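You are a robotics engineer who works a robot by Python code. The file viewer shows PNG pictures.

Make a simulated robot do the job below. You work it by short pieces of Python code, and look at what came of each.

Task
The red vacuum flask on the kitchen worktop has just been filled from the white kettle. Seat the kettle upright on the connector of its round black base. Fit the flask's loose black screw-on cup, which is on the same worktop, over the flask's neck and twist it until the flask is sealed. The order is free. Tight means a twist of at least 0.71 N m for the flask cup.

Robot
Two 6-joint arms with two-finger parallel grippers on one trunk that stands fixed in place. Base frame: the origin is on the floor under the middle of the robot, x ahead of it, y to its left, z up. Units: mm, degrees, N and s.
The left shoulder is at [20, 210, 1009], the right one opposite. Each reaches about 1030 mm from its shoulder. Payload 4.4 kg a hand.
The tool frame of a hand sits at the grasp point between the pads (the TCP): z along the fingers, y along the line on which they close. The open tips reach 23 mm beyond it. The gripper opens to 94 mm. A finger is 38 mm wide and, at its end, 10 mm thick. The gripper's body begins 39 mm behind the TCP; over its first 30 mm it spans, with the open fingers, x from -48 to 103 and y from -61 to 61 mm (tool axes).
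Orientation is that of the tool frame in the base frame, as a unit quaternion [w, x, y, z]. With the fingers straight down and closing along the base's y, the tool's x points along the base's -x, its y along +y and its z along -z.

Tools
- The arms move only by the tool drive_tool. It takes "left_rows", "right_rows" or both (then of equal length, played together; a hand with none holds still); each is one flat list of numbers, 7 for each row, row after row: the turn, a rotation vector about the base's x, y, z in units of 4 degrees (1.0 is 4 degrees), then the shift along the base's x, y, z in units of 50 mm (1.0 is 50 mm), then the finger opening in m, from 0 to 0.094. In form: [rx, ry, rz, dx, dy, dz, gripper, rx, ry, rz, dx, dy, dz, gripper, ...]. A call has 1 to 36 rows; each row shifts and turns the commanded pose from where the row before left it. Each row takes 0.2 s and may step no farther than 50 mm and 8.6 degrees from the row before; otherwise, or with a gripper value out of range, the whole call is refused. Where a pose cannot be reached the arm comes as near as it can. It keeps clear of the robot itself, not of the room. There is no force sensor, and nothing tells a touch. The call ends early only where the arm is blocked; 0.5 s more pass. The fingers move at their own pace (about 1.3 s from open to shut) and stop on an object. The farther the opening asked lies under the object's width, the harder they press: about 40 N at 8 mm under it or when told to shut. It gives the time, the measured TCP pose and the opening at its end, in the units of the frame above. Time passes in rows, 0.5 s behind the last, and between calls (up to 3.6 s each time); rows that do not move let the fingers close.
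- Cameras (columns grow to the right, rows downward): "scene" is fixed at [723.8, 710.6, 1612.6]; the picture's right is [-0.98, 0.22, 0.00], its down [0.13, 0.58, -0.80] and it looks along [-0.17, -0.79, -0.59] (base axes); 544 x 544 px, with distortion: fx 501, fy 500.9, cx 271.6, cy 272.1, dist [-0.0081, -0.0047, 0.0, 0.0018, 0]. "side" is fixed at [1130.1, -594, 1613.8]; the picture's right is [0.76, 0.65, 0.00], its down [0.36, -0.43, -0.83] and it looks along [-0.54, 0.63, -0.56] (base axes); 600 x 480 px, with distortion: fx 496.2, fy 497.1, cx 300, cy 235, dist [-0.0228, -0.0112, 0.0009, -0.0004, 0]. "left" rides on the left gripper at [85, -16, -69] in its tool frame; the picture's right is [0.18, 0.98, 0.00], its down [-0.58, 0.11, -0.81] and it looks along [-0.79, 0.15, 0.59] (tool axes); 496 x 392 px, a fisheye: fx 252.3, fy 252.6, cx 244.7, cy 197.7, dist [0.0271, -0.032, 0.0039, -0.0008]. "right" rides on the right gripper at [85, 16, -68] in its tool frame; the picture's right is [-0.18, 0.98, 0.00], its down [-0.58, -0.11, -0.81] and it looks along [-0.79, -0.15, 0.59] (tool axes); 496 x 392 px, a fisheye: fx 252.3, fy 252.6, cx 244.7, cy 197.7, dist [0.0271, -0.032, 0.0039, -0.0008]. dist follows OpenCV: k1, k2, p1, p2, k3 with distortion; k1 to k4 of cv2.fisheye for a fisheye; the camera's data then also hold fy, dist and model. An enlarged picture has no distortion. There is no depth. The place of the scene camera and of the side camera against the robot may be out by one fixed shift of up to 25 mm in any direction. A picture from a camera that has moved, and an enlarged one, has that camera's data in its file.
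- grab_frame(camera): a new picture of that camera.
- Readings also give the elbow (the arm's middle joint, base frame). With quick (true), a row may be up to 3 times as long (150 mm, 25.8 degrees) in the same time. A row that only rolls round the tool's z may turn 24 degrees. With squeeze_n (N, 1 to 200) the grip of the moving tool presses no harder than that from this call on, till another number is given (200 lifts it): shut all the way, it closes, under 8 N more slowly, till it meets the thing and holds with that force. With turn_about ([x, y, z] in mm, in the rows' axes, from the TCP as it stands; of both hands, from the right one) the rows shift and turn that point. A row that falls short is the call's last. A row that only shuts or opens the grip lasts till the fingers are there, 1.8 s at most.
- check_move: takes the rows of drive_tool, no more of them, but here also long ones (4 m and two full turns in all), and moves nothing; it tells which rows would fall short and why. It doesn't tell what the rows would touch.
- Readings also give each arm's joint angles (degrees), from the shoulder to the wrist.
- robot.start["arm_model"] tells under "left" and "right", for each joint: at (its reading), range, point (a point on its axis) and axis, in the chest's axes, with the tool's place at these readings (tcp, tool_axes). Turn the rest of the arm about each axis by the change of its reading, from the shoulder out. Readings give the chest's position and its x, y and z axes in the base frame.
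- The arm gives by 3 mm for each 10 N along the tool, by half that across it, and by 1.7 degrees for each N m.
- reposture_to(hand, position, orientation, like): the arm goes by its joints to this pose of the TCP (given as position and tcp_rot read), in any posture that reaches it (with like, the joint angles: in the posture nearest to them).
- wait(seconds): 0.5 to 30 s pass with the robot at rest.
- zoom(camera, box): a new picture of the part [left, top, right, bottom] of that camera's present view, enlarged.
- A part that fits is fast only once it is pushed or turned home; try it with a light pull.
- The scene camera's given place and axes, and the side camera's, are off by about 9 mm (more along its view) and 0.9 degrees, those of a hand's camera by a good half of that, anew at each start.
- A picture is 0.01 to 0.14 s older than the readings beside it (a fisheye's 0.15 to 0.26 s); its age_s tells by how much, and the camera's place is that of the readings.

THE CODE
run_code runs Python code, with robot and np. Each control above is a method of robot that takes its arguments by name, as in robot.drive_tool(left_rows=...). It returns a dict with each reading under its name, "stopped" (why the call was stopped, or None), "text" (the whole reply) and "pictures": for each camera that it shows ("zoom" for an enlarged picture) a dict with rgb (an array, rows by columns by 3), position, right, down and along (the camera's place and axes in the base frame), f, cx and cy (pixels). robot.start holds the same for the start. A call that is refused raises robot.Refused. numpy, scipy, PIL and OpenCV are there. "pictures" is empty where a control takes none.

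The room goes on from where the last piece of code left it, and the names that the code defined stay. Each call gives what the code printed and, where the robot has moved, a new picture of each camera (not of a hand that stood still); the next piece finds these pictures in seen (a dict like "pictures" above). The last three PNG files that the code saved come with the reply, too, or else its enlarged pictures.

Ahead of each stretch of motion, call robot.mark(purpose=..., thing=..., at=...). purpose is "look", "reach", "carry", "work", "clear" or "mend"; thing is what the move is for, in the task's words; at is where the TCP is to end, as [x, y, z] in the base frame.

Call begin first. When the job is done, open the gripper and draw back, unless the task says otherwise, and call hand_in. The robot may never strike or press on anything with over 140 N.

Request:
begin()

```text
The code runs in /workdir/runs/start0.
time: 0.0
left_position: [516.1, 243.9, 1338.9]
left_tcp_rot: [0.0, 0.001, 1.0, -0.001]
left_opening: 94.2
left_joint angles: [-23.4, 12.0, 0.0, 81.7, -18.3, 94.2, 23.3]
left_elbow: [146.9, 310.5, 1447.9]
right_position: [509.0, -254.5, 1332.4]
right_tcp_rot: [0.0, 0.0, 1.0, 0.0]
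right_opening: 93.9
right_joint angles: [-22.4, 10.8, 0.0, 83.9, -18.5, 93.1, 22.6]
right_elbow: [137.5, -318.1, 1450.9]
chest position: [0.2, 0.2, 1009.6]
chest axes: [[1.0, 0.0, 0.0], [0.0, 1.0, 0.0], [0.0, 0.0, 1.0]]
at 0 s; pictures: scene, right, left, side
```

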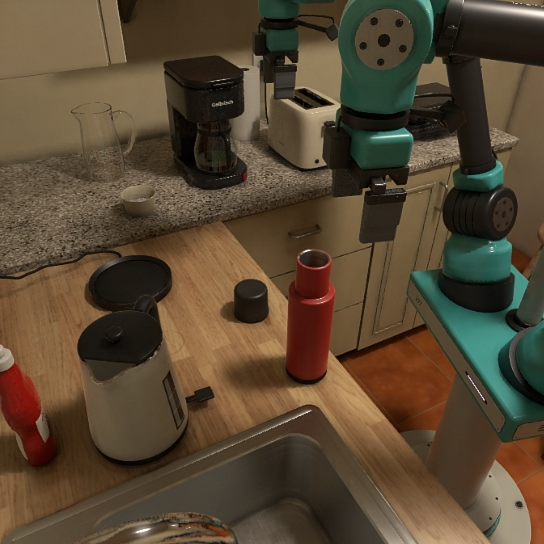

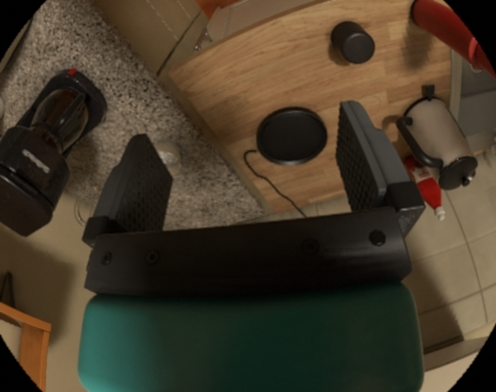

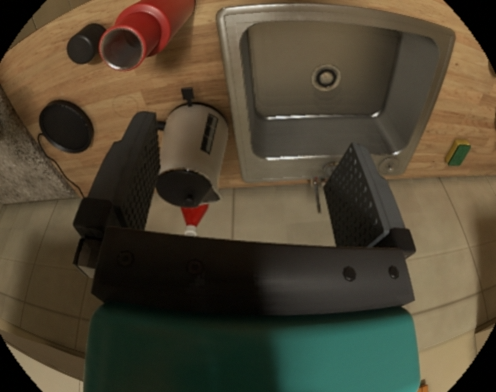

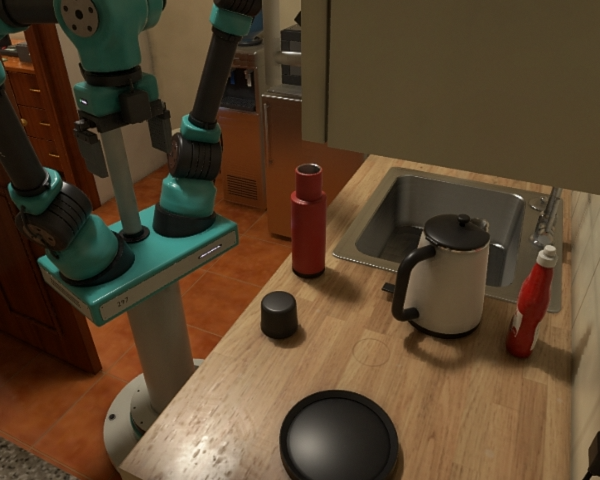

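```python
import json
print(robot.start.keys())
print(robot.start['text'])
print(robot.start['arm_model'])
for k,v in robot.start['pictures'].items():
    print(k,{a:b for a,b in v.items() if a!='rgb'})
z1=robot.zoom(camera='scene',box=[50,240,230,480])
z2=robot.zoom(camera='side',box=[370,190,530,350])
z3=robot.zoom(camera='side',box=[230,150,400,350])
```

```text
dict_keys(['stopped', 'text', 'time', 'left_position', 'left_tcp_rot', 'left_opening', 'left_joint angles', 'left_elbow', 'right_position', 'right_tcp_rot', 'right_opening', 'right_joint angles', 'right_elbow', 'chest position', 'chest axes', 'pictures', 'arm_model'])
time: 0.0
left_position: [516.1, 243.9, 1338.9]
left_tcp_rot: [0.0, 0.001, 1.0, -0.001]
left_opening: 94.2
left_joint angles: [-23.4, 12.0, 0.0, 81.7, -18.3, 94.2, 23.3]
left_elbow: [146.9, 310.5, 1447.9]
right_position: [509.0, -254.5, 1332.4]
right_tcp_rot: [0.0, 0.0, 1.0, 0.0]
right_opening: 93.9
right_joint angles: [-22.4, 10.8, 0.0, 83.9, -18.5, 93.1, 22.6]
right_elbow: [137.5, -318.1, 1450.9]
chest position: [0.2, 0.2, 1009.6]
chest axes: [[1.0, 0.0, 0.0], [0.0, 1.0, 0.0], [0.0, 0.0, 1.0]]
{'left': {'at': [-23.37, 11.98, 0.0, 81.73, -18.34, 94.16, 23.26], 'range': [[-129.0, 129.0], [-84.0, 118.0], [0.0, 0.0], [2.0, 147.0], [-164.0, 164.0], [-115.0, 115.0], [-172.0, 172.0]], 'point': [[20.0, 148.4, -167.7], [20.0, 209.6, 0.0], [46.7, 245.8, 132.9], [145.9, 312.4, 440.3], [256.9, 278.8, 488.0], [515.6, 244.4, 506.9], [515.7, 244.2, 436.9]], 'axis': [[0.0, 0.3429, 0.9394], [0.3967, 0.8623, -0.3148], [0.0, 0.0, 0.0], [0.3967, 0.8623, -0.3148], [-0.916, 0.3941, -0.075], [0.3953, 0.9186, -0.001], [-0.0019, 0.0019, 1.0]], 'slides': [False, False, False, False, False, False, False], 'tcp': [515.9, 244.0, 329.9], 'tool_axes': [[-1.0, 0.0003, -0.0019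], [0.0003, 1.0, -0.0019], [0.0019, -0.0019, -1.0]]}, 'right': {'at': [-22.36, 10.75, 0.0, 83.89, -18.51, 93.1, 22.59], 'range': [[-129.0, 129.0], [-84.0, 118.0], [0.0, 0.0], [2.0, 147.0], [-164.0, 164.0], [-115.0, 115.0], [-172.0, 172.0]], 'point': [[20.0, -148.4, -167.7], [20.0, -209.6, 0.0], [44.2, -247.5, 132.9], [137.9, -318.9, 441.0], [250.3, -286.3, 486.2], [509.6, -254.8, 499.8], [509.6, -254.8, 429.8]], 'axis': [[0.0, 0.3429, -0.9394], [-0.3804, 0.8687, 0.3171], [0.0, 0.0, 0.0], [-0.3804, 0.8687, 0.3171], [0.9218, 0.3839, 0.054], [-0.3845, 0.9231, 0.0001], [-0.0001, 0.0, -1.0]], 'slides': [False, False, False, False, False, False, False], 'tcp': [509.6, -254.8, 322.8], 'tool_axes': [[-1.0, -0.0004, 0.0001], [-0.0004, 1.0, 0.0], [-0.0001, 0.0, -1.0]]}}
scene {'position': array([ 723.8,  710.6, 1612.6]), 'right': array([-0.9764,  0.2159,  0.    ]), 'down': array([ 0.1282,  0.5796, -0.8048]), 'along': array([-0.1738, -0.7858, -0.5936]), 'f': 501.0, 'cx': 271.6, 'cy': 272.1, 'fy': 500.9, 'dist': array([-0.0081, -0.0047,  0.    ,  0.0018,  0.    ]), 'model': 'radial', 'age_s': 0.031}
right {'position': array([ 424.9, -237.6, 1400.6]), 'right': array([ 1.854e-01,  9.827e-01, -3.000e-04]), 'down': array([ 0.5818, -0.1095,  0.8059]), 'along': array([ 0.792 , -0.1496, -0.592 ]), 'f': 252.3, 'cx': 244.7, 'cy': 197.7, 'fy': 252.6, 'dist': array([ 0.0271, -0.032 ,  0.0039, -0.0008]), 'model': 'fisheye', 'age_s': 0.221}
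left {'position': array([ 430.7,  228. , 1407.6]), 'right': array([-0.1856,  0.9827, -0.0019]), 'down': array([0.5809, 0.1112, 0.8064]), 'along': array([ 0.7926,  0.1486, -0.5914]), 'f': 252.3, 'cx': 244.7, 'cy': 197.7, 'fy': 252.6, 'dist': array([ 0.0271, -0.032 ,  0.0039, -0.0008]), 'model': 'fisheye', 'age_s': 0.222}
side {'position': array([1130.1, -594. , 1613.8]), 'right': array([0.7601, 0.6498, 0.    ]), 'down': array([ 0.3636, -0.4252, -0.8289]), 'along': array([-0.5386,  0.63  , -0.5595]), 'f': 496.2, 'cx': 300.0, 'cy': 235.0, 'fy': 497.1, 'dist': array([-0.0228, -0.0112,  0.0009, -0.0004,  0.    ]), 'model': 'radial', 'age_s': 0.048}
at 0 s; pictures: 002_zoom.png, 003_zoom.png, 004_zoom.png
```

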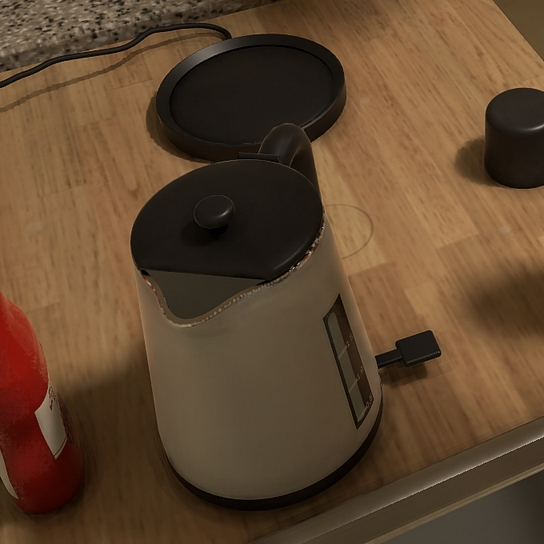

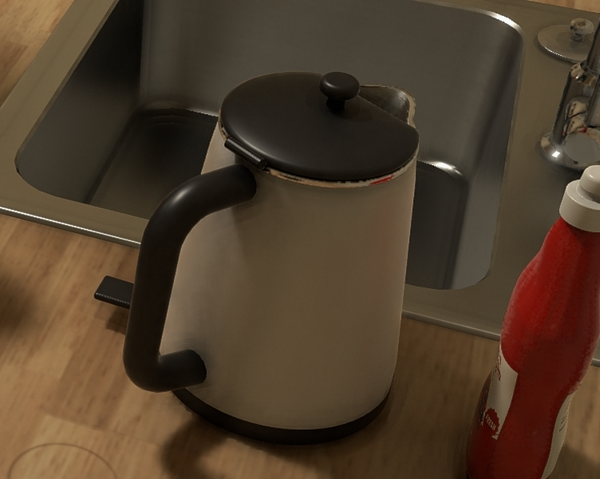

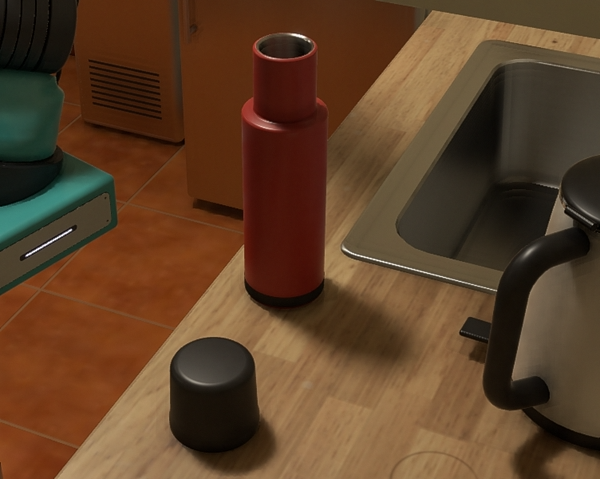

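```python
import cv2, numpy as np
from PIL import Image, ImageDraw
from scipy.spatial.transform import Rotation as Rot
from scipy.optimize import least_squares
np.set_printoptions(precision=2,suppress=True,linewidth=160)
def cR(c): return np.array([c['right'],c['down'],c['along']],float)
def proj(c,P):
    P=np.atleast_2d(np.array(P,float)); q=(P-c['position'])@cR(c).T
    x=q[:,0]/q[:,2]; y=q[:,1]/q[:,2]; fy=c.get('fy',c['f']); m=c.get('model'); d=c.get('dist')
    if m=='fisheye':
        rr=np.hypot(q[:,0],q[:,1])+1e-12; th=np.arctan2(rr,q[:,2]); td=th*(1+d[0]*th**2+d[1]*th**4+d[2]*th**6+d[3]*th**8)
        x=q[:,0]/rr*td; y=q[:,1]/rr*td
    elif d is not None and len(d)==5:
        r2=x*x+y*y; k=1+d[0]*r2+d[1]*r2**2+d[4]*r2**3
        x,y=x*k+2*d[2]*x*y+d[3]*(r2+2*x*x), y*k+d[2]*(r2+2*y*y)+2*d[3]*x*y
    return np.c_[c['f']*x+c['cx'],fy*y+c['cy']]
def ray(c,uv):
    fy=c.get('fy',c['f']); m=c.get('model'); d=c.get('dist')
    x=(uv[0]-c['cx'])/c['f']; y=(uv[1]-c['cy'])/fy
    if m=='fisheye':
        td=np.hypot(x,y)+1e-12; th=td
        for i in range(30): th=td/(1+d[0]*th**2+d[1]*th**4+d[2]*th**6+d[3]*th**8)
        v=np.array([x/td*np.sin(th),y/td*np.sin(th),np.cos(th)])
    else:
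        if d is not None and len(d)==5:
            x,y=cv2.undistortPoints(np.array([[[x,y]]]),np.eye(3),np.array(d))[0,0]
        v=np.array([x,y,1.])
    v=v@cR(c); return v/np.linalg.norm(v)
def onz(c,uv,z):
    v=ray(c,uv); return c['position']+v*(z-c['position'][2])/v[2]
def tri(*obs):
    A=np.zeros((3,3));b=np.zeros(3)
    for c,uv in obs:
        v=ray(c,uv);M=np.eye(3)-np.outer(v,v);A+=M;b+=M@c['position']
    p=np.linalg.solve(A,b)
    return p,[round(float(np.linalg.norm(np.cross(p-c['position'],ray(c,uv)))),1) for c,uv in obs]
def zm(cam,box):
    return robot.zoom(camera=cam,box=box)['pictures']['zoom']
S0=robot.start['pictures']
Z={}
Z['sc_k']=z1['pictures']['zoom'];Z['si_k']=z2['pictures']['zoom'];Z['si_f']=z3['pictures']['zoom']
print({a:b for a,b in Z['sc_k'].items() if a!='rgb'})
Z['sc_f']=zm('scene',[210,235,370,395])
Z['sc_b']=zm('scene',[80,235,180,335])
Z['si_b']=zm('side',[270,370,407,480])
```

```text
{'position': array([ 723.8,  710.6, 1612.6]), 'right': array([-0.98,  0.22,  0.  ]), 'down': array([ 0.13,  0.58, -0.8 ]), 'along': array([-0.17, -0.79, -0.59]), 'f': 1129.8, 'cx': 570.4, 'cy': 72.5, 'age_s': 0.031}
at 0 s; pictures: 005_zoom.png, 006_zoom.png, 007_zoom.png
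```

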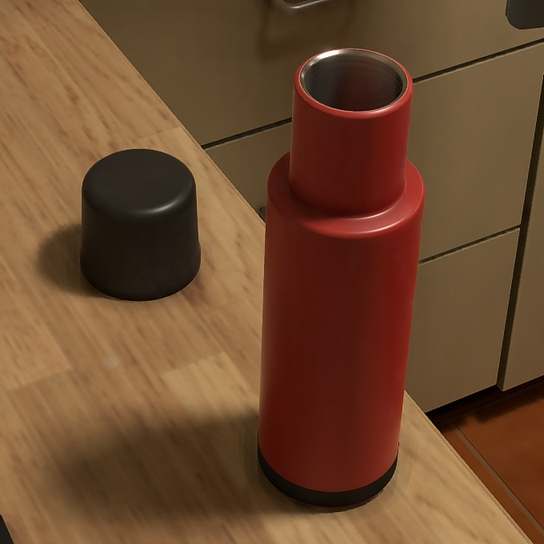

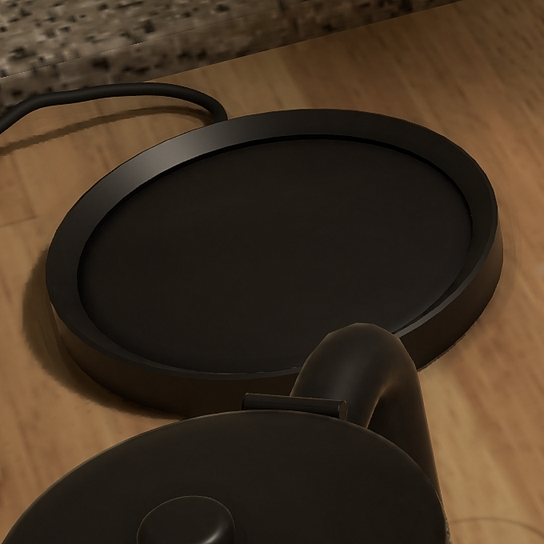

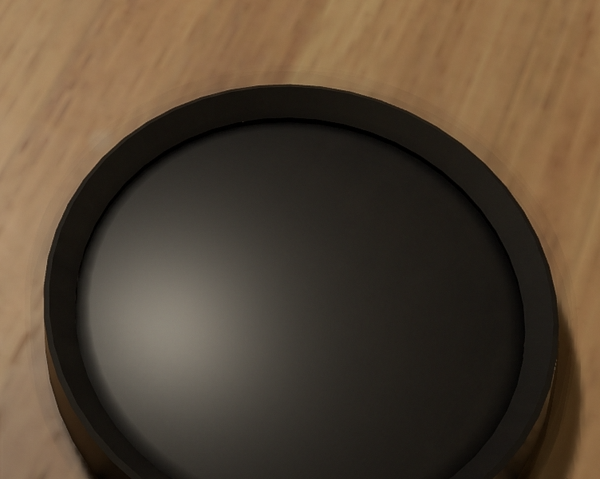

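```python
Z['r_b']=zm('right',[240,80,350,180])
Z['r_k']=zm('right',[380,75,496,200])
Z['l_k']=zm('left',[130,80,270,225])
```

```text
at 0 s; pictures: 008_zoom.png, 009_zoom.png, 010_zoom.png
```

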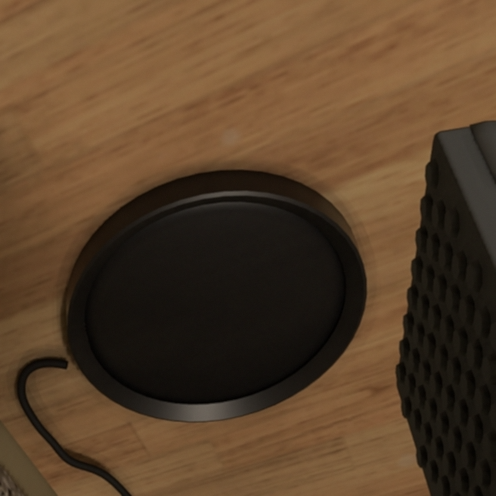

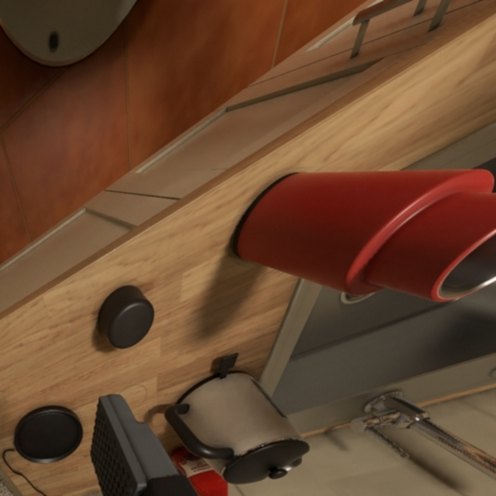

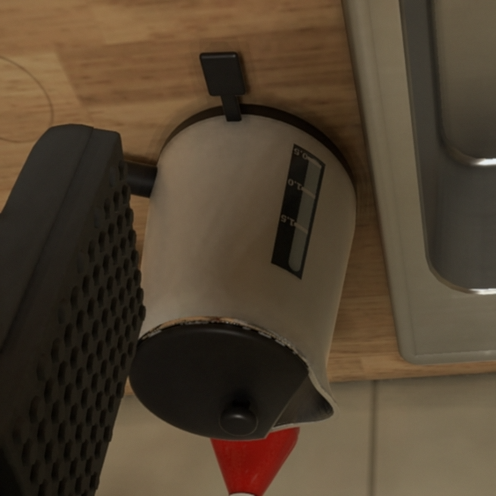

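```python
for k in ['r_b','r_k','l_k']:
    print(k,{a:b for a,b in Z[k].items() if a!='rgb'})
Z['l_f']=zm('left',[60,0,200,110])
Z['r_c']=zm('right',[315,5,390,80])
print('knob',tri((Z['sc_k'],(214,209)),(Z['si_k'],(340,82))), tri((Z['l_k'],(237,419)),(Z['si_k'],(340,82))), tri((Z['l_k'],(237,419)),(Z['sc_k'],(214,209))))
print('flask top',tri((Z['sc_f'],(353,80)),(Z['si_f'],(285,46))))
print('cup top',tri((Z['sc_f'],(138,181)),(Z['si_f'],(212,362))))
print('lever',tri((Z['sc_k'],(418,346)),(Z['l_k'],(223,74))))
print('base',tri((Z['sc_b'],(272,243)),(Z['r_b'],(217,305))))
def enh(c,g=0.5,s=2):
    im=(255*(c['rgb']/255.)**g).astype(np.uint8); return cv2.resize(im,None,fx=s,fy=s,interpolation=cv2.INTER_CUBIC)
Image.fromarray(enh(Z['r_b'])).save('a.png')
Image.fromarray(enh(Z['l_f'],0.7)).save('b.png')
Image.fromarray(enh(Z['r_c'],0.6)).save('c.png')
```

```text
r_b {'position': array([ 424.9, -237.6, 1400.6]), 'right': array([ 0.19,  0.98, -0.  ]), 'down': array([ 0.58, -0.11,  0.81]), 'along': array([ 0.79, -0.15, -0.59]), 'f': 995.0, 'cx': 19.8, 'cy': 548.4, 'age_s': 0.221}
r_k {'position': array([ 424.9, -237.6, 1400.6]), 'right': array([ 0.19,  0.98, -0.  ]), 'down': array([ 0.58, -0.11,  0.81]), 'along': array([ 0.79, -0.15, -0.59]), 'f': 229.8, 'cx': 3.0, 'cy': 492.6, 'age_s': 0.221}
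l_k {'position': array([ 430.7,  228. , 1407.6]), 'right': array([-0.19,  0.98, -0.  ]), 'down': array([0.58, 0.11, 0.81]), 'along': array([ 0.79,  0.15, -0.59]), 'f': 755.2, 'cx': 406.3, 'cy': 408.2, 'age_s': 0.222}
knob (array([ 842.93,  177.91, 1137.28]), [17.2, 17.2]) (array([ 851.59,  195.83, 1122.73]), [4.6, 4.6]) (array([ 820.39,  191.93, 1146.92]), [7.2, 7.2])
flask top (array([ 535.77,  113.32, 1165.26]), [14.4, 14.4])
cup top (array([609.2 , -72.35, 975.38]), [18.5, 18.5])
lever (array([710.68, 158.33, 960.04]), [6.1, 6.1])
base (array([ 831.08, -198.99,  947.17]), [9.5, 9.5])
at 0 s; pictures: a.png, b.png, c.png
```

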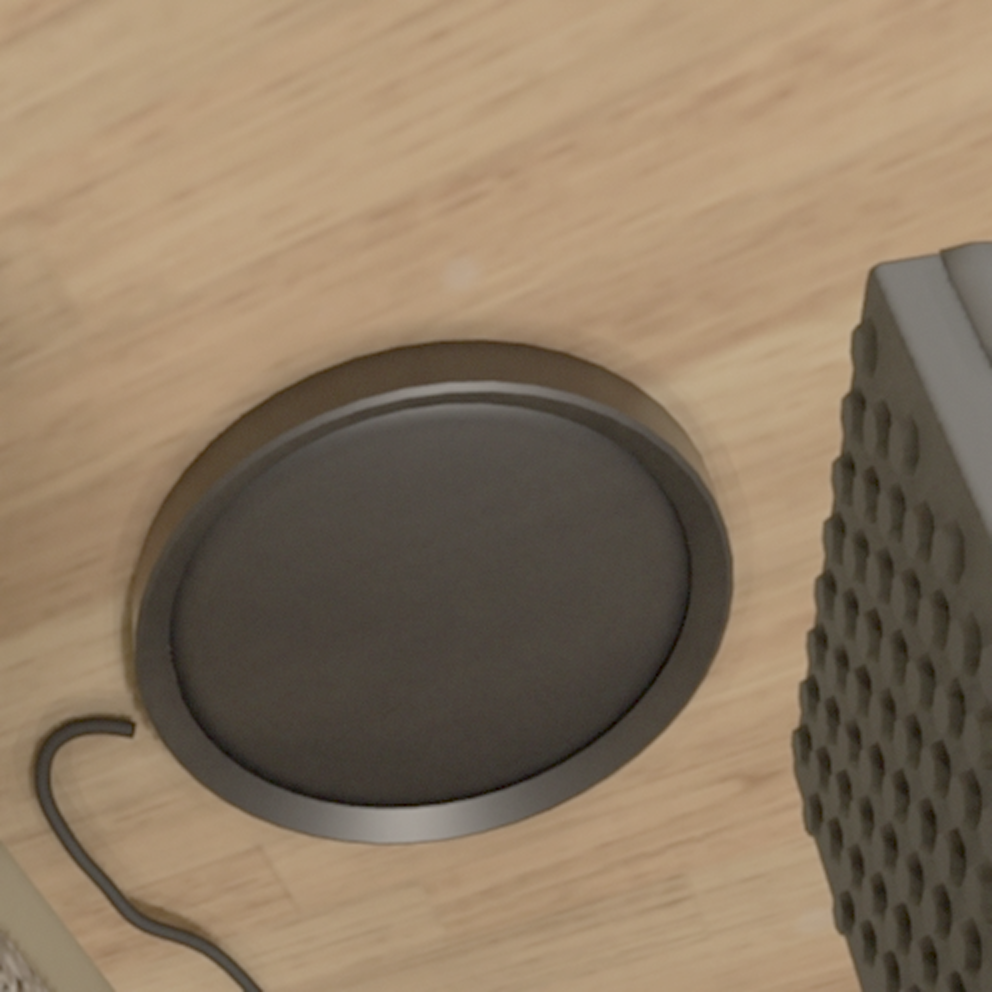

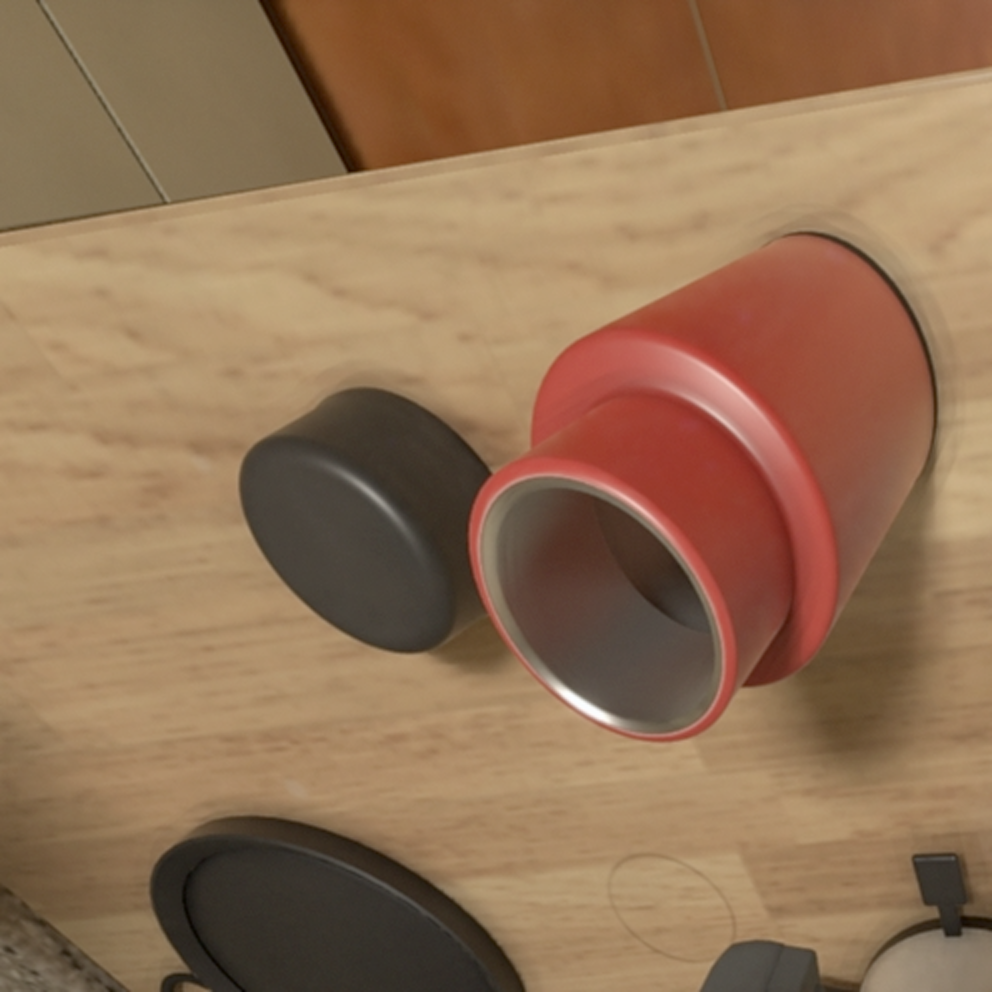

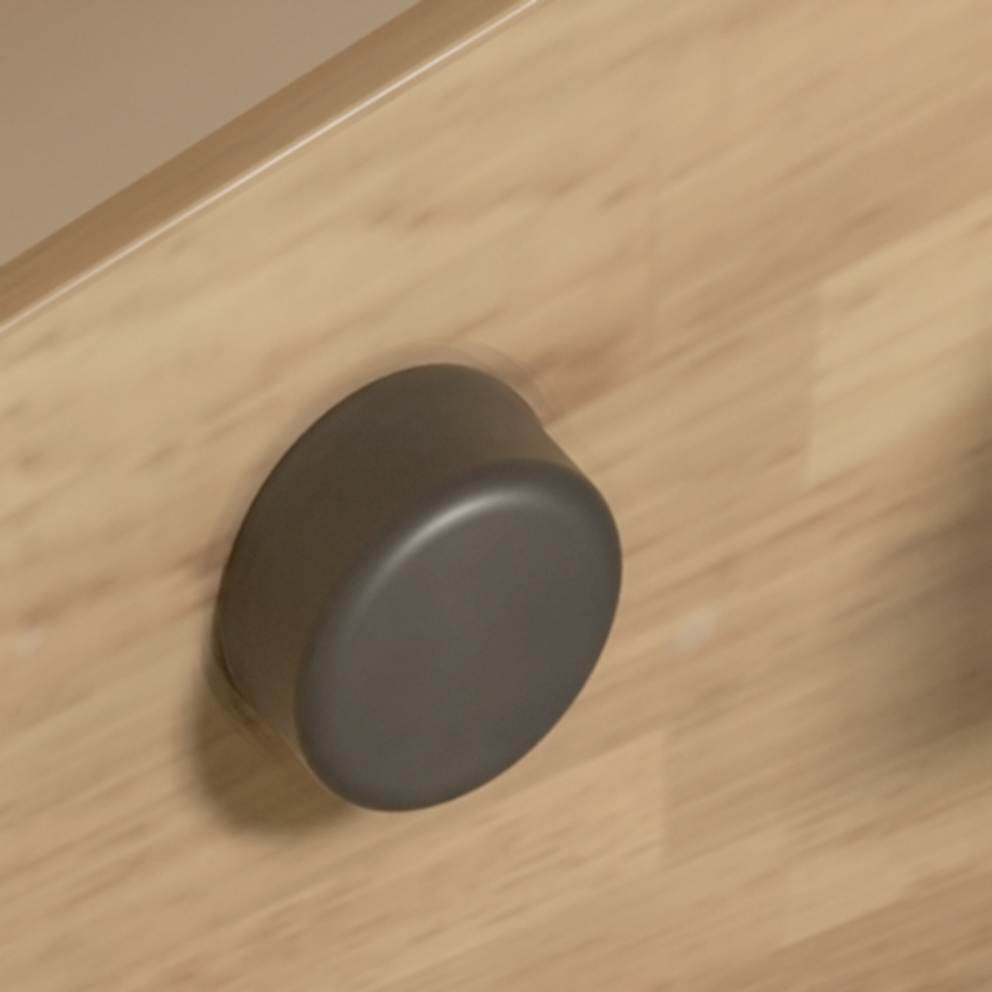

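```python
Z['sc_lg']=zm('scene',[315,150,425,260])
Z['sc_rg']=zm('scene',[235,30,326,121])
Z['si_rg']=zm('side',[60,85,190,189])
```

```text
at 0 s; pictures: 013_zoom.png, 014_zoom.png, 015_zoom.png
```

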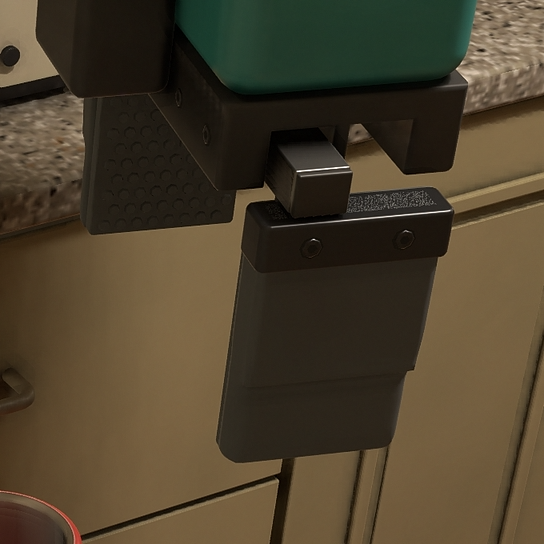

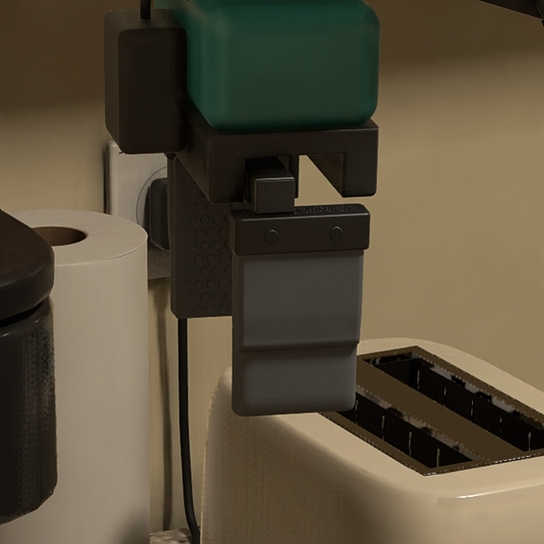

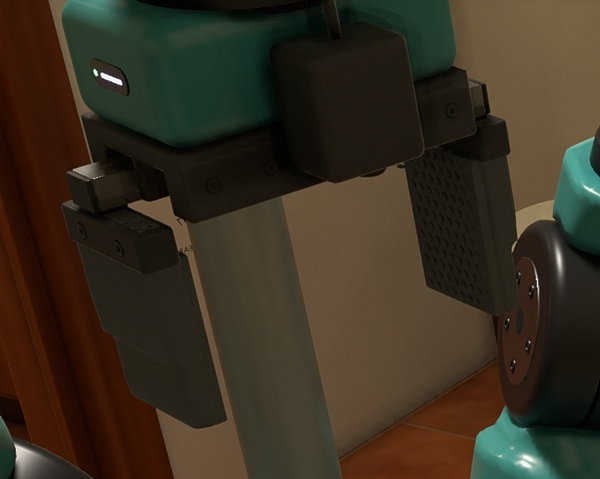

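```python
Z['l_g1']=zm('left',[70,100,200,250])
Z['l_g2']=zm('left',[300,125,430,265])
Z['r_g1']=zm('right',[70,120,200,260])
```

```text
at 0 s; pictures: 016_zoom.png, 017_zoom.png, 018_zoom.png
```

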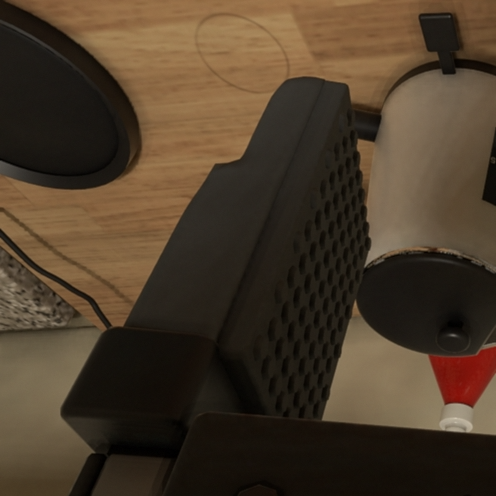

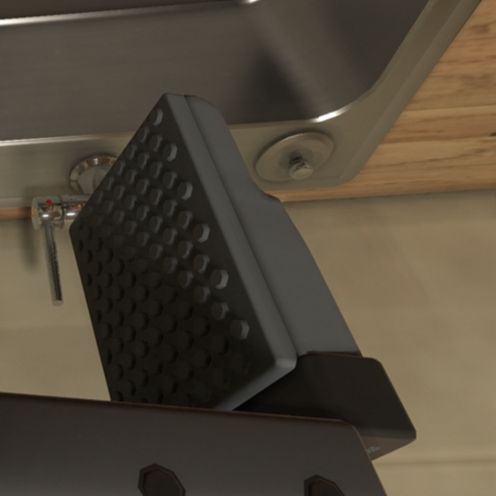

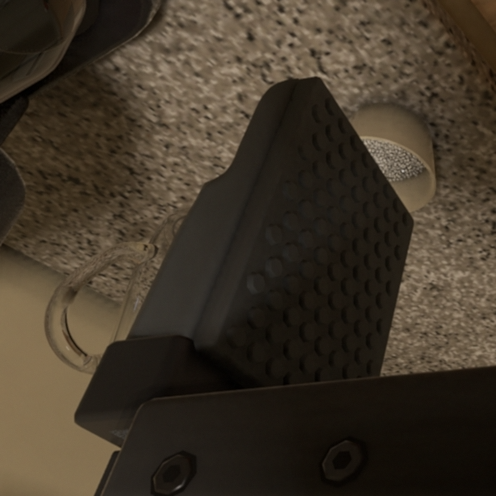

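```python
Z['r_g2']=zm('right',[310,85,440,235])
def qR(q): return Rot.from_quat([q[1],q[2],q[3],q[0]]).as_matrix()
def Rq(R):
    q=Rot.from_matrix(R).as_quat(); return [q[3],q[0],q[1],q[2]]
def pose(r,h): return np.array(r[h+'_position'],float),qR(r[h+'_tcp_rot'])
PL,RL=pose(robot.start,'left');PR,RR=pose(robot.start,'right')
def fingers(p,R,op):
    L=[]
    for s in(-1,1):
        y=s*op/2
        L.append(np.array([[-19,y,-30],[-19,y,23],[19,y,23],[19,y,-30]]))
        L.append(np.array([[-19,y,23],[-19,y+s*10,23],[19,y+s*10,23],[19,y,23]]))
    return [p+l@R.T for l in L]
def draw(c,lines,s=2,g=0.6,col=(0,255,0),im=None):
    if im is None: im=enh(c,g,s)
    for l in lines:
        uv=(proj(c,l)+0.5)*s-0.5
        if np.abs(uv).max()>1e5: continue
        cv2.polylines(im,[np.round(uv*16).astype(np.int32)],False,col,1,cv2.LINE_AA,4)
    return im
def tile(ims,name,n=2):
    h=max(i.shape[0] for i in ims);w=max(i.shape[1] for i in ims)
    rows=(len(ims)+n-1)//n
    T=np.zeros((h*rows,w*n,3),np.uint8)
    for k,i in enumerate(ims): T[(k//n)*h:(k//n)*h+i.shape[0],(k%n)*w:(k%n)*w+i.shape[1]]=i
    Image.fromarray(T).save(name)
FL=fingers(PL,RL,94.2);FR=fingers(PR,RR,93.9)
tile([draw(Z[k],FL,1) for k in['l_g1','l_g2']]+[draw(Z[k],FR,1) for k in['r_g1','r_g2']],'a.png')
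tile([draw(Z['sc_lg'],FL,1),draw(Z['sc_rg'],FR,1),draw(Z['si_rg'],FR,1)],'b.png')
for h,(p,R) in (('left',(PL,RL)),('right',(PR,RR))):
    c=S0[h];print((c['position']-p)@R, cR(c)@R)
```

```text
[ 85.37 -16.21 -68.67] [[ 0.19  0.98 -0.  ]
 [-0.58  0.11 -0.81]
 [-0.79  0.15  0.59]]
[ 84.1  16.9 -68.2] [[-0.19  0.98  0.  ]
 [-0.58 -0.11 -0.81]
 [-0.79 -0.15  0.59]]
at 0 s; pictures: a.png, b.png
```

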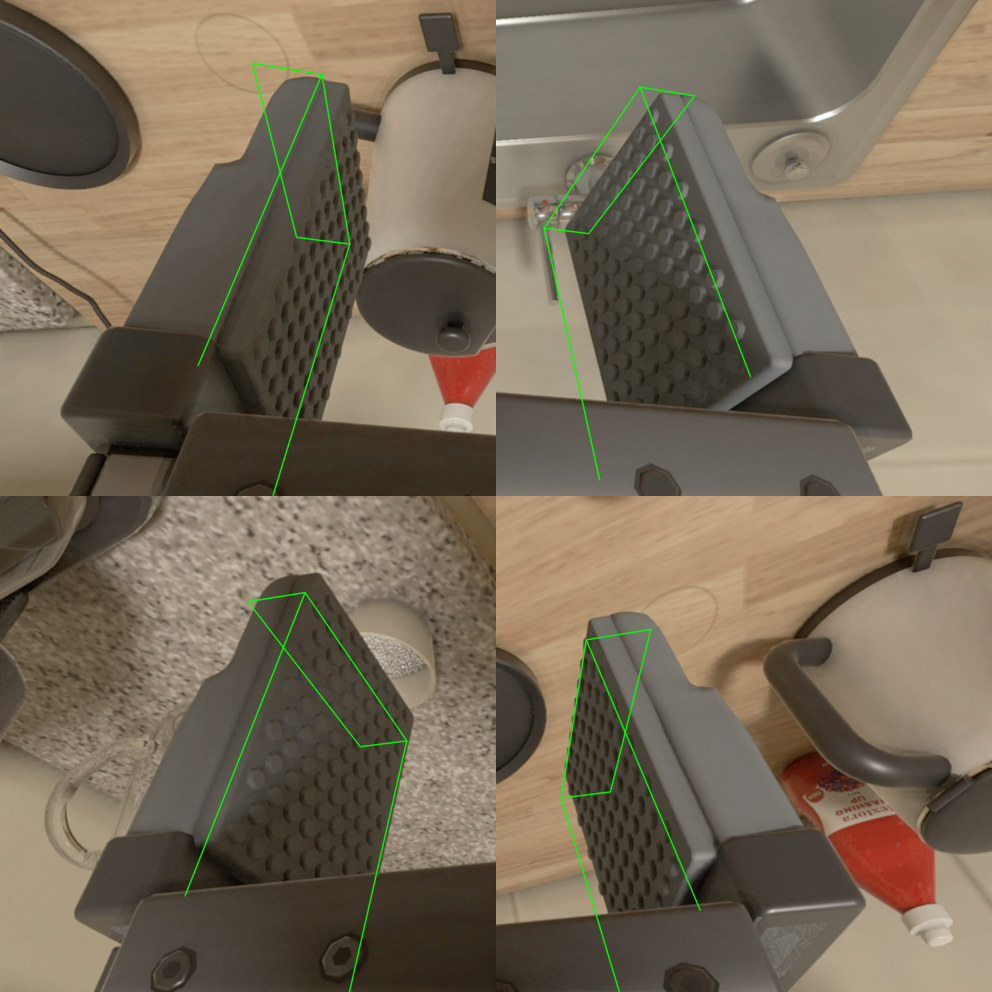

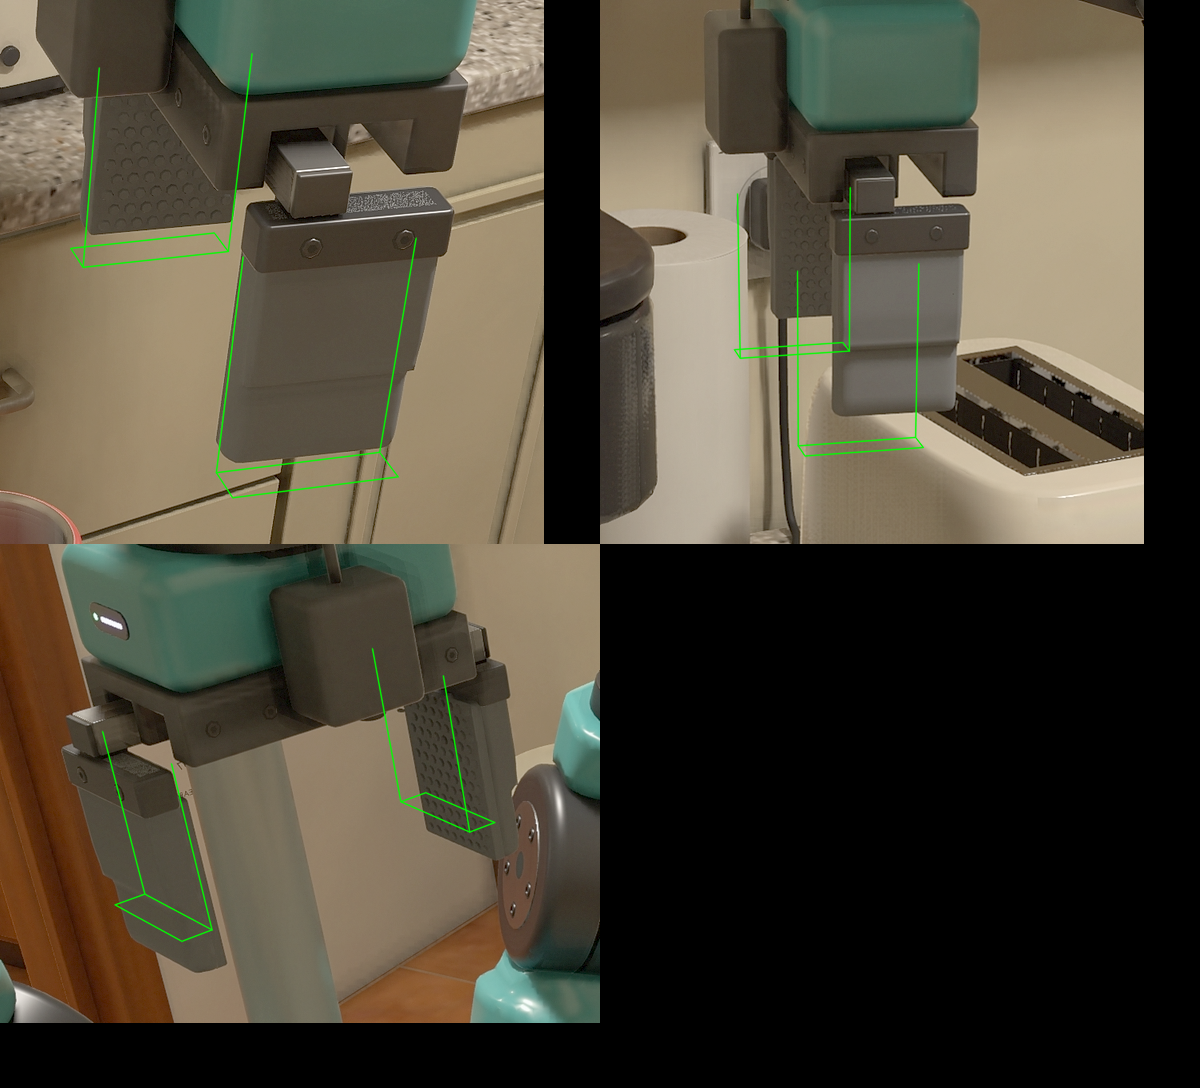

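```python
CAMOF={}
for k in Z: CAMOF[k]={'sc':'scene','si':'side','l':'left','r':'right'}[k.split('_')[0]]
CORR={k:np.zeros(6) for k in['scene','side','left','right']}  # in camera axes: shift mm, rot deg
def fix(c,cam,x=None):
    x=CORR[cam] if x is None else x
    R=cR(c); u,_,vt=np.linalg.svd(R); R=u@vt
    d=dict(c); d['position']=np.array(c['position'])+x[:3]@R
    R2=Rot.from_rotvec(np.radians(x[3:])).as_matrix()@R
    d['right'],d['down'],d['along']=R2
    return d
def F(k): return fix(Z[k],CAMOF[k])
TL=lambda *p: PL+RL@np.array(p,float)
TR=lambda *p: PR+RR@np.array(p,float)
known=[('l_g1',TL(19,-47,23),(350,82),3),('l_g1',TL(-19,-47,23),(370,246),3),
('l_g2',TL(19,47,23),(163,92),3),('l_g2',TL(-19,47,23),(68,230),3),
('r_g1',TR(19,-47,23),(320,76),3),('r_g1',TR(-19,-47,23),(414,220),3),
('r_g2',TR(19,47,23),(92,121),3),('r_g2',TR(-19,47,23),(66,287),4),
('sc_lg',TL(-19,-47,23),(89,235),3),('sc_lg',TL(19,-47,23),(231,222),3),('sc_lg',TL(-19,47,23),(216,447),4),
('sc_rg',TR(-19,-47,23),(174,318),3),('sc_rg',TR(-19,57,23),(237,418),4),('sc_rg',TR(19,57,23),(356,411),4),
('si_rg',TR(19,47,23),(428,286),3),('si_rg',TR(-19,47,23),(498,316),3),('si_rg',TR(-19,-47,23),(227,421),3)]
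LM={'knob':[('sc_k',(214,209)),('si_k',(340,81)),('l_k',(237,419))],
'ftop':[('sc_f',(353,81)),('si_f',(285,47)),('l_f',(301,300))],
'lev1':[('sc_k',(433,330)),('l_k',(200,53)),('r_g2',(438,10)),('si_k',(95,293))],
'lev2':[('sc_k',(441,352)),('l_k',(241,53)),('r_g2',(466,5)),('si_k',(106,276))],
'spot1':[('r_c',(347,315)),('sc_f',(111,363)),('si_f',(307,384))],
'spot2':[('r_b',(230,136)),('l_f',(148,393)),('si_b',(100,140))],
'base':[('sc_b',(272,240)),('r_b',(217,303))],
}
names=list(LM);cams=list(CORR)
def res(x):
    C={k:x[6*i:6*i+6] for i,k in enumerate(cams)}; r=[]
    for k in cams:
        s=(15,0.7) if k in('scene','side') else (3,0.4)
        r+=list(C[k][:3]/s[0])+list(C[k][3:]/s[1])
    for k,P,uv,s in known: r+=list((proj(fix(Z[k],CAMOF[k],C[CAMOF[k]]),P)[0]-uv)/s)
    for j,n in enumerate(names):
        for k,uv in LM[n]: r+=list((proj(fix(Z[k],CAMOF[k],C[CAMOF[k]]),x[24+3*j:27+3*j])[0]-uv)/2)
    return np.array(r)
x0=np.r_[np.zeros(24),np.concatenate([tri(*[(Z[k],uv) for k,uv in LM[n]])[0] for n in names])]
sol=least_squares(res,x0,loss='soft_l1')
for i,k in enumerate(cams): CORR[k]=sol.x[6*i:6*i+6];print(k,CORR[k])
for j,n in enumerate(names): print(n,sol.x[24+3*j:27+3*j])
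print(res(sol.x))
```

```text
scene [ 6.92  3.19 -3.41  0.56  0.66  1.07]
side [-10.23  -9.38  27.35  -0.36   0.43   0.02]
left [-3.26 -0.17 -1.02 -0.18  0.23  0.19]
right [-0.94  3.13 -2.71  0.58  0.14 -0.05]
knob [ 827.39  190.19 1135.15]
ftop [ 526.68  112.31 1163.51]
lev1 [703.74 140.35 938.47]
lev2 [701.71 160.57 936.24]
spot1 [633.14  17.79 913.18]
spot2 [ 742.89 -185.69  915.03]
base [ 847.73 -197.86  933.68]
[ 0.46  0.21 -0.23  0.8   0.94  1.53 -0.68 -0.63  1.82 -0.51  0.62  0.02 -1.09 -0.06 -0.34 -0.44  0.57  0.48 -0.31  1.04 -0.9   1.44  0.36 -0.14  0.08 -0.79
  0.48  0.18  0.16  0.04 -1.19  0.47 -0.46 -0.82  0.83  0.83 -0.13  0.7   0.14 -1.23  0.03  0.42  1.27  0.38 -0.58 -1.4   0.   -0.01 -0.42 -0.37 -0.52 -0.31
 -0.88 -0.21 -0.48  0.32  0.93 -0.31  0.48 -0.21 -0.08  0.75  0.41  0.83  0.49  0.28  0.22  0.13 -0.39  0.35 -0.    0.18  1.55 -0.8  -1.4   2.29 -0.62 -2.18
 -1.18  0.38 -2.65 -0.34  0.8  -0.33  0.34  0.06  0.31 -1.34 -2.1  -0.75  0.43  0.59 -0.16 -0.21 -0.11  0.25  0.13 -0.05  0.62  0.47 -0.23  4.53]
at 0 s; pictures: none, as the robot has not moved
```

```python
Z['sc_w']=zm('scene',[130,215,290,375])
Z['sc_w2']=zm('scene',[180,300,330,450])
Z['si_w']=zm('side',[250,270,440,422])
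Z['si_w2']=zm('side',[130,330,318,480])
Z['r_w']=zm('right',[290,10,430,130])
Z['r_w2']=zm('right',[190,20,330,150])
Z['l_w']=zm('left',[90,40,220,140])
Z['l_w2']=zm('left',[10,30,130,160])
for k in Z: CAMOF[k]={'sc':'scene','si':'side','l':'left','r':'right'}[k.split('_')[0]]
def ortho(c,z,xr=(460,1000),yr=(-330,330),res_=1.0):
    xs=np.arange(xr[1],xr[0],-res_);ys=np.arange(yr[1],yr[0],-res_)
    X,Y=np.meshgrid(xs,ys,indexing='ij')
    uv=proj(c,np.c_[X.ravel(),Y.ravel(),np.full(X.size,z)]).reshape(*X.shape,2).astype(np.float32)
    return cv2.remap(c['rgb'],uv[...,0],uv[...,1],cv2.INTER_CUBIC)
def mos(keys,z=915):
    out=None
    for k in keys:
        o=ortho(F(k),z); out=o if out is None else np.where((o.sum(2)>0)[...,None],o,out)
    return (255*(out/255.)**0.7).astype(np.uint8)
tile([mos(['sc_k','sc_w2','sc_w']),mos(['si_w2','si_w']),mos(['r_w','r_w2']),mos(['l_w2','l_w'])],'a.png')
```

```text
at 0 s; pictures: a.png
```

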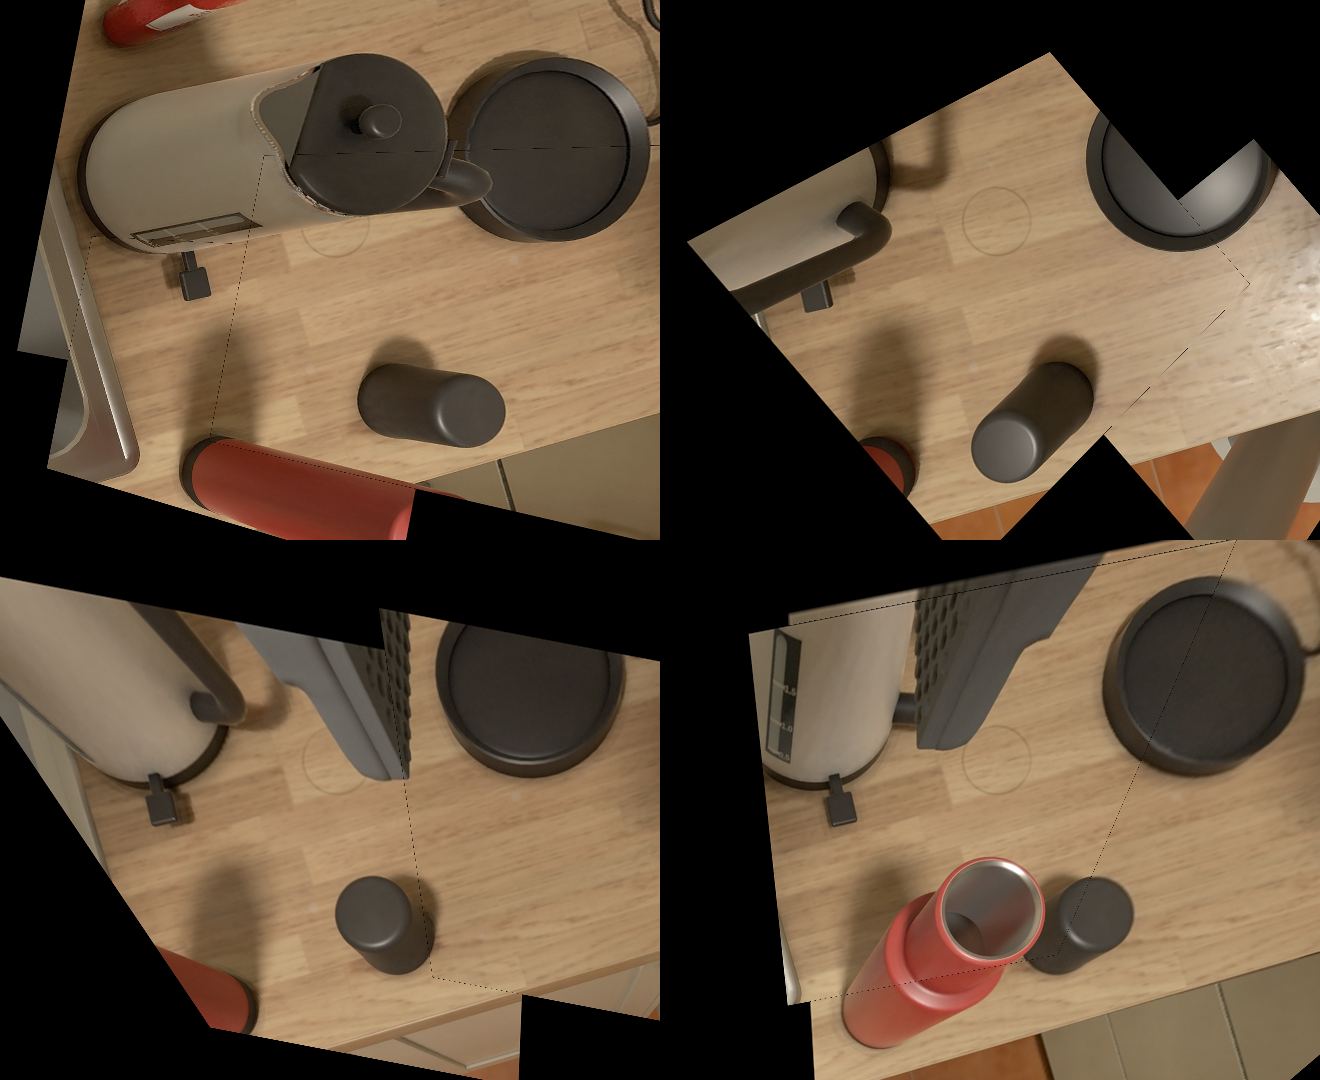

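```python
from scipy import sparse
ZT=915.
def woodmask(o):
    f=o.astype(float)+1; s=f.sum(2)
    m=(f[...,0]/f[...,2]>1.55)&(f[...,1]/f[...,0]>0.55)&(f[...,1]/f[...,0]<0.86)&(f[...,0]>65)
    return cv2.erode(m.astype(np.uint8),np.ones((5,5)))
def hp(o):
    g=np.log(o.astype(np.float32).mean(2)+5); return cv2.GaussianBlur(g,(0,0),1.0)-cv2.GaussianBlur(g,(0,0),6)
XR=(440,1060);YR=(-360,330)
def matches(ka,kb,W=22,S=6,step=30,thr=0.72):
    A=ortho(F(ka),ZT,XR,YR);B=ortho(F(kb),ZT,XR,YR);m=woodmask(A)&woodmask(B);a=hp(A);b=hp(B);out=[]
    for i in range(W+S,a.shape[0]-W-S,step):
        for j in range(W+S,a.shape[1]-W-S,step):
            x,y=XR[1]-i,YR[1]-j
            if x<490-0.27*(y-80)+25: continue
            if not m[i-W-S:i+W+S+1,j-W-S:j+W+S+1].all(): continue
            c=cv2.matchTemplate(b[i-W-S:i+W+S+1,j-W-S:j+W+S+1],a[i-W:i+W+1,j-W:j+W+1],cv2.TM_CCOEFF_NORMED)
            u,v=np.unravel_index(c.argmax(),c.shape)
            if c.max()<thr or u in(0,2*S) or v in(0,2*S): continue
            g=np.array([c[u+1,v]-c[u-1,v],c[u,v+1]-c[u,v-1]])/2
            H=np.array([[c[u+1,v]+c[u-1,v]-2*c[u,v],(c[u+1,v+1]+c[u-1,v-1]-c[u+1,v-1]-c[u-1,v+1])/4],[0,c[u,v+1]+c[u,v-1]-2*c[u,v]]]);H[1,0]=H[0,1]
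            if np.linalg.eigvalsh(H).max()>-0.008: continue
            d=np.array([u-S,v-S])-np.linalg.solve(H,g)
            out.append((ka,proj(F(ka),[x,y,ZT])[0],kb,proj(F(kb),[x-d[0],y-d[1],ZT])[0],d))
    return out
import itertools
WK=['sc_w','sc_w2','sc_k','si_w','si_w2','r_w','r_w2','r_b','r_c','l_w','l_w2','l_f']
M=[]
for a,b in itertools.combinations(WK,2):
    if CAMOF[a]==CAMOF[b]: continue
    m=matches(a,b)
    if m: print(a,b,len(m),np.mean([q[4] for q in m],0)); M+=m
LM.pop('base',None)
def BA(M):
    global ZT
    names=list(LM)
    groups={}
    for ka,ua,kb,ub,_ in M: groups.setdefault((ka,kb),[]).append((ua,ub))
    def crays(k,uvs):
        return np.array([ray(Z[k],u) for u in uvs])@cR(Z[k]).T
    G=[(ka,crays(ka,[p[0] for p in v]),kb,crays(kb,[p[1] for p in v])) for (ka,kb),v in groups.items()]
    def res(x):
        C={k:x[6*i:6*i+6] for i,k in enumerate(cams)}; r=[]; cache={}
        def f(k):
            if k not in cache: cache[k]=fix(Z[k],CAMOF[k],C[CAMOF[k]])
            return cache[k]
        for k in cams:
            s=(15,0.7) if k in('scene','side') else (3,0.4)
            r+=list(C[k][:3]/s[0])+list(C[k][3:]/s[1])
        for k,P,uv,s in known: r+=list((proj(f(k),P)[0]-uv)/s)
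        for j,n in enumerate(names):
            for k,uv in LM[n]: r+=list((proj(f(k),x[25+3*j:28+3*j])[0]-uv)/2.5)
        for ka,ra,kb,rb in G:
            P=[]
            for k,rr in((ka,ra),(kb,rb)):
                c=f(k);v=rr@cR(c);P.append(c['position']+v*((x[24]-c['position'][2])/v[:,2])[:,None])
            r+=list((P[0]-P[1])[:,:2].ravel()/1.0)
        return np.array(r)
    x0=np.r_[np.concatenate([CORR[k] for k in cams]),ZT,np.concatenate([tri(*[(F(k),uv) for k,uv in LM[n]])[0] for n in names])]
    sol=least_squares(res,x0,loss='soft_l1')
    cov=np.linalg.inv(sol.jac.T@sol.jac);sd=np.sqrt(np.diag(cov))
    for i,k in enumerate(cams): CORR[k]=sol.x[6*i:6*i+6];print(k,CORR[k],sd[6*i:6*i+6])
    ZT=sol.x[24];print('ZT',ZT,sd[24])
    for j,n in enumerate(names): print(n,sol.x[25+3*j:28+3*j],sd[25+3*j:28+3*j])
    r=res(sol.x);print(r[24:24+2*len(known)]);print('rms wood',np.sqrt(np.mean(r[-2*len(M):]**2)))
BA(M)
```

```text
sc_w si_w 17 [-1.97  2.95]
sc_w si_w2 3 [-2.18  2.64]
sc_w r_w 18 [-2.1   3.06]
sc_w r_w2 26 [-2.93  2.18]
sc_w r_b 2 [-3.    2.08]
sc_w r_c 2 [-1.9   3.02]
sc_w l_w 4 [-2.47  1.9 ]
sc_w l_w2 31 [-2.92  3.12]
sc_w l_f 14 [-2.76  2.5 ]
sc_w2 si_w 8 [-1.95  3.35]
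sc_w2 r_w 14 [-1.82  3.31]
sc_w2 r_c 2 [-1.96  3.05]
sc_w2 l_w 2 [-1.17  1.57]
sc_w2 l_w2 1 [-1.1   2.19]
sc_k si_w 19 [-1.82  2.86]
sc_k si_w2 3 [-2.06  2.53]
sc_k r_w 18 [-1.95  2.75]
sc_k r_w2 23 [-2.76  2.1 ]
sc_k r_b 2 [-2.89  2.  ]
sc_k r_c 2 [-1.8  2.9]
sc_k l_w 6 [-1.97  1.59]
sc_k l_w2 29 [-2.68  2.85]
sc_k l_f 15 [-2.56  2.3 ]
si_w r_w 17 [-0.28 -0.13]
si_w r_w2 4 [-0.47  0.  ]
si_w r_c 2 [-0.03 -0.38]
si_w l_w 13 [-0.74 -0.54]
si_w l_w2 18 [-0.38 -0.24]
si_w l_f 16 [-0.6  -0.37]
si_w2 r_w 4 [-0.26 -0.06]
si_w2 r_w2 5 [-0.28 -0.19]
si_w2 l_w2 2 [-0.66  0.45]
si_w2 l_f 2 [-0.81  0.25]
r_w l_w 7 [ 0.05 -1.44]
r_w l_w2 12 [ 0.15 -0.39]
r_w l_f 10 [-0.01 -0.58]
r_w2 l_w2 31 [-0.13  1.07]
r_w2 l_f 11 [-0.22  0.21]
r_b l_w2 5 [0.07 1.06]
r_b l_f 4 [-0.05  0.67]
scene [ 6.43  1.49 -7.79  0.75  0.67  1.01] [1.36 0.9  2.08 0.07 0.08 0.09]
side [-10.43  -4.32  23.74  -0.62   0.33  -0.24] [2.51 2.02 2.41 0.12 0.14 0.11]
left [-3.69 -0.08 -1.16 -0.23  0.13 -0.17] [0.36 0.39 0.62 0.09 0.09 0.07]
right [-0.6   4.25 -3.14  0.15  0.29 -0.18] [0.5  0.49 0.68 0.09 0.12 0.06]
ZT 911.2850001734087 1.1651616953516597
knob [ 830.01  190.22 1133.76] [1.78 1.4  1.61]
ftop [ 526.62  112.97 1162.85] [1.17 1.19 1.5 ]
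lev1 [704.42 141.51 935.82] [1.73 1.88 2.6 ]
lev2 [702.04 162.74 933.54] [1.35 1.53 2.02]
spot1 [632.62  19.46 911.02] [1.2  1.09 1.83]
spot2 [ 742.07 -185.19  910.74] [1.27 1.1  1.75]
[ 0.2  -0.17  0.69  0.73  0.03 -0.47 -1.08  0.1   0.03 -0.66  1.16  1.01 -0.97  0.33 -0.1  -1.43  0.08  0.66  1.    0.56 -0.76 -1.32  0.36 -0.43 -0.14 -0.55
 -0.36 -0.53 -1.35 -0.19 -0.99  0.05  1.09 -0.85]
rms wood 0.22374145494272468
at 0 s; pictures: none, as the robot has not moved
```

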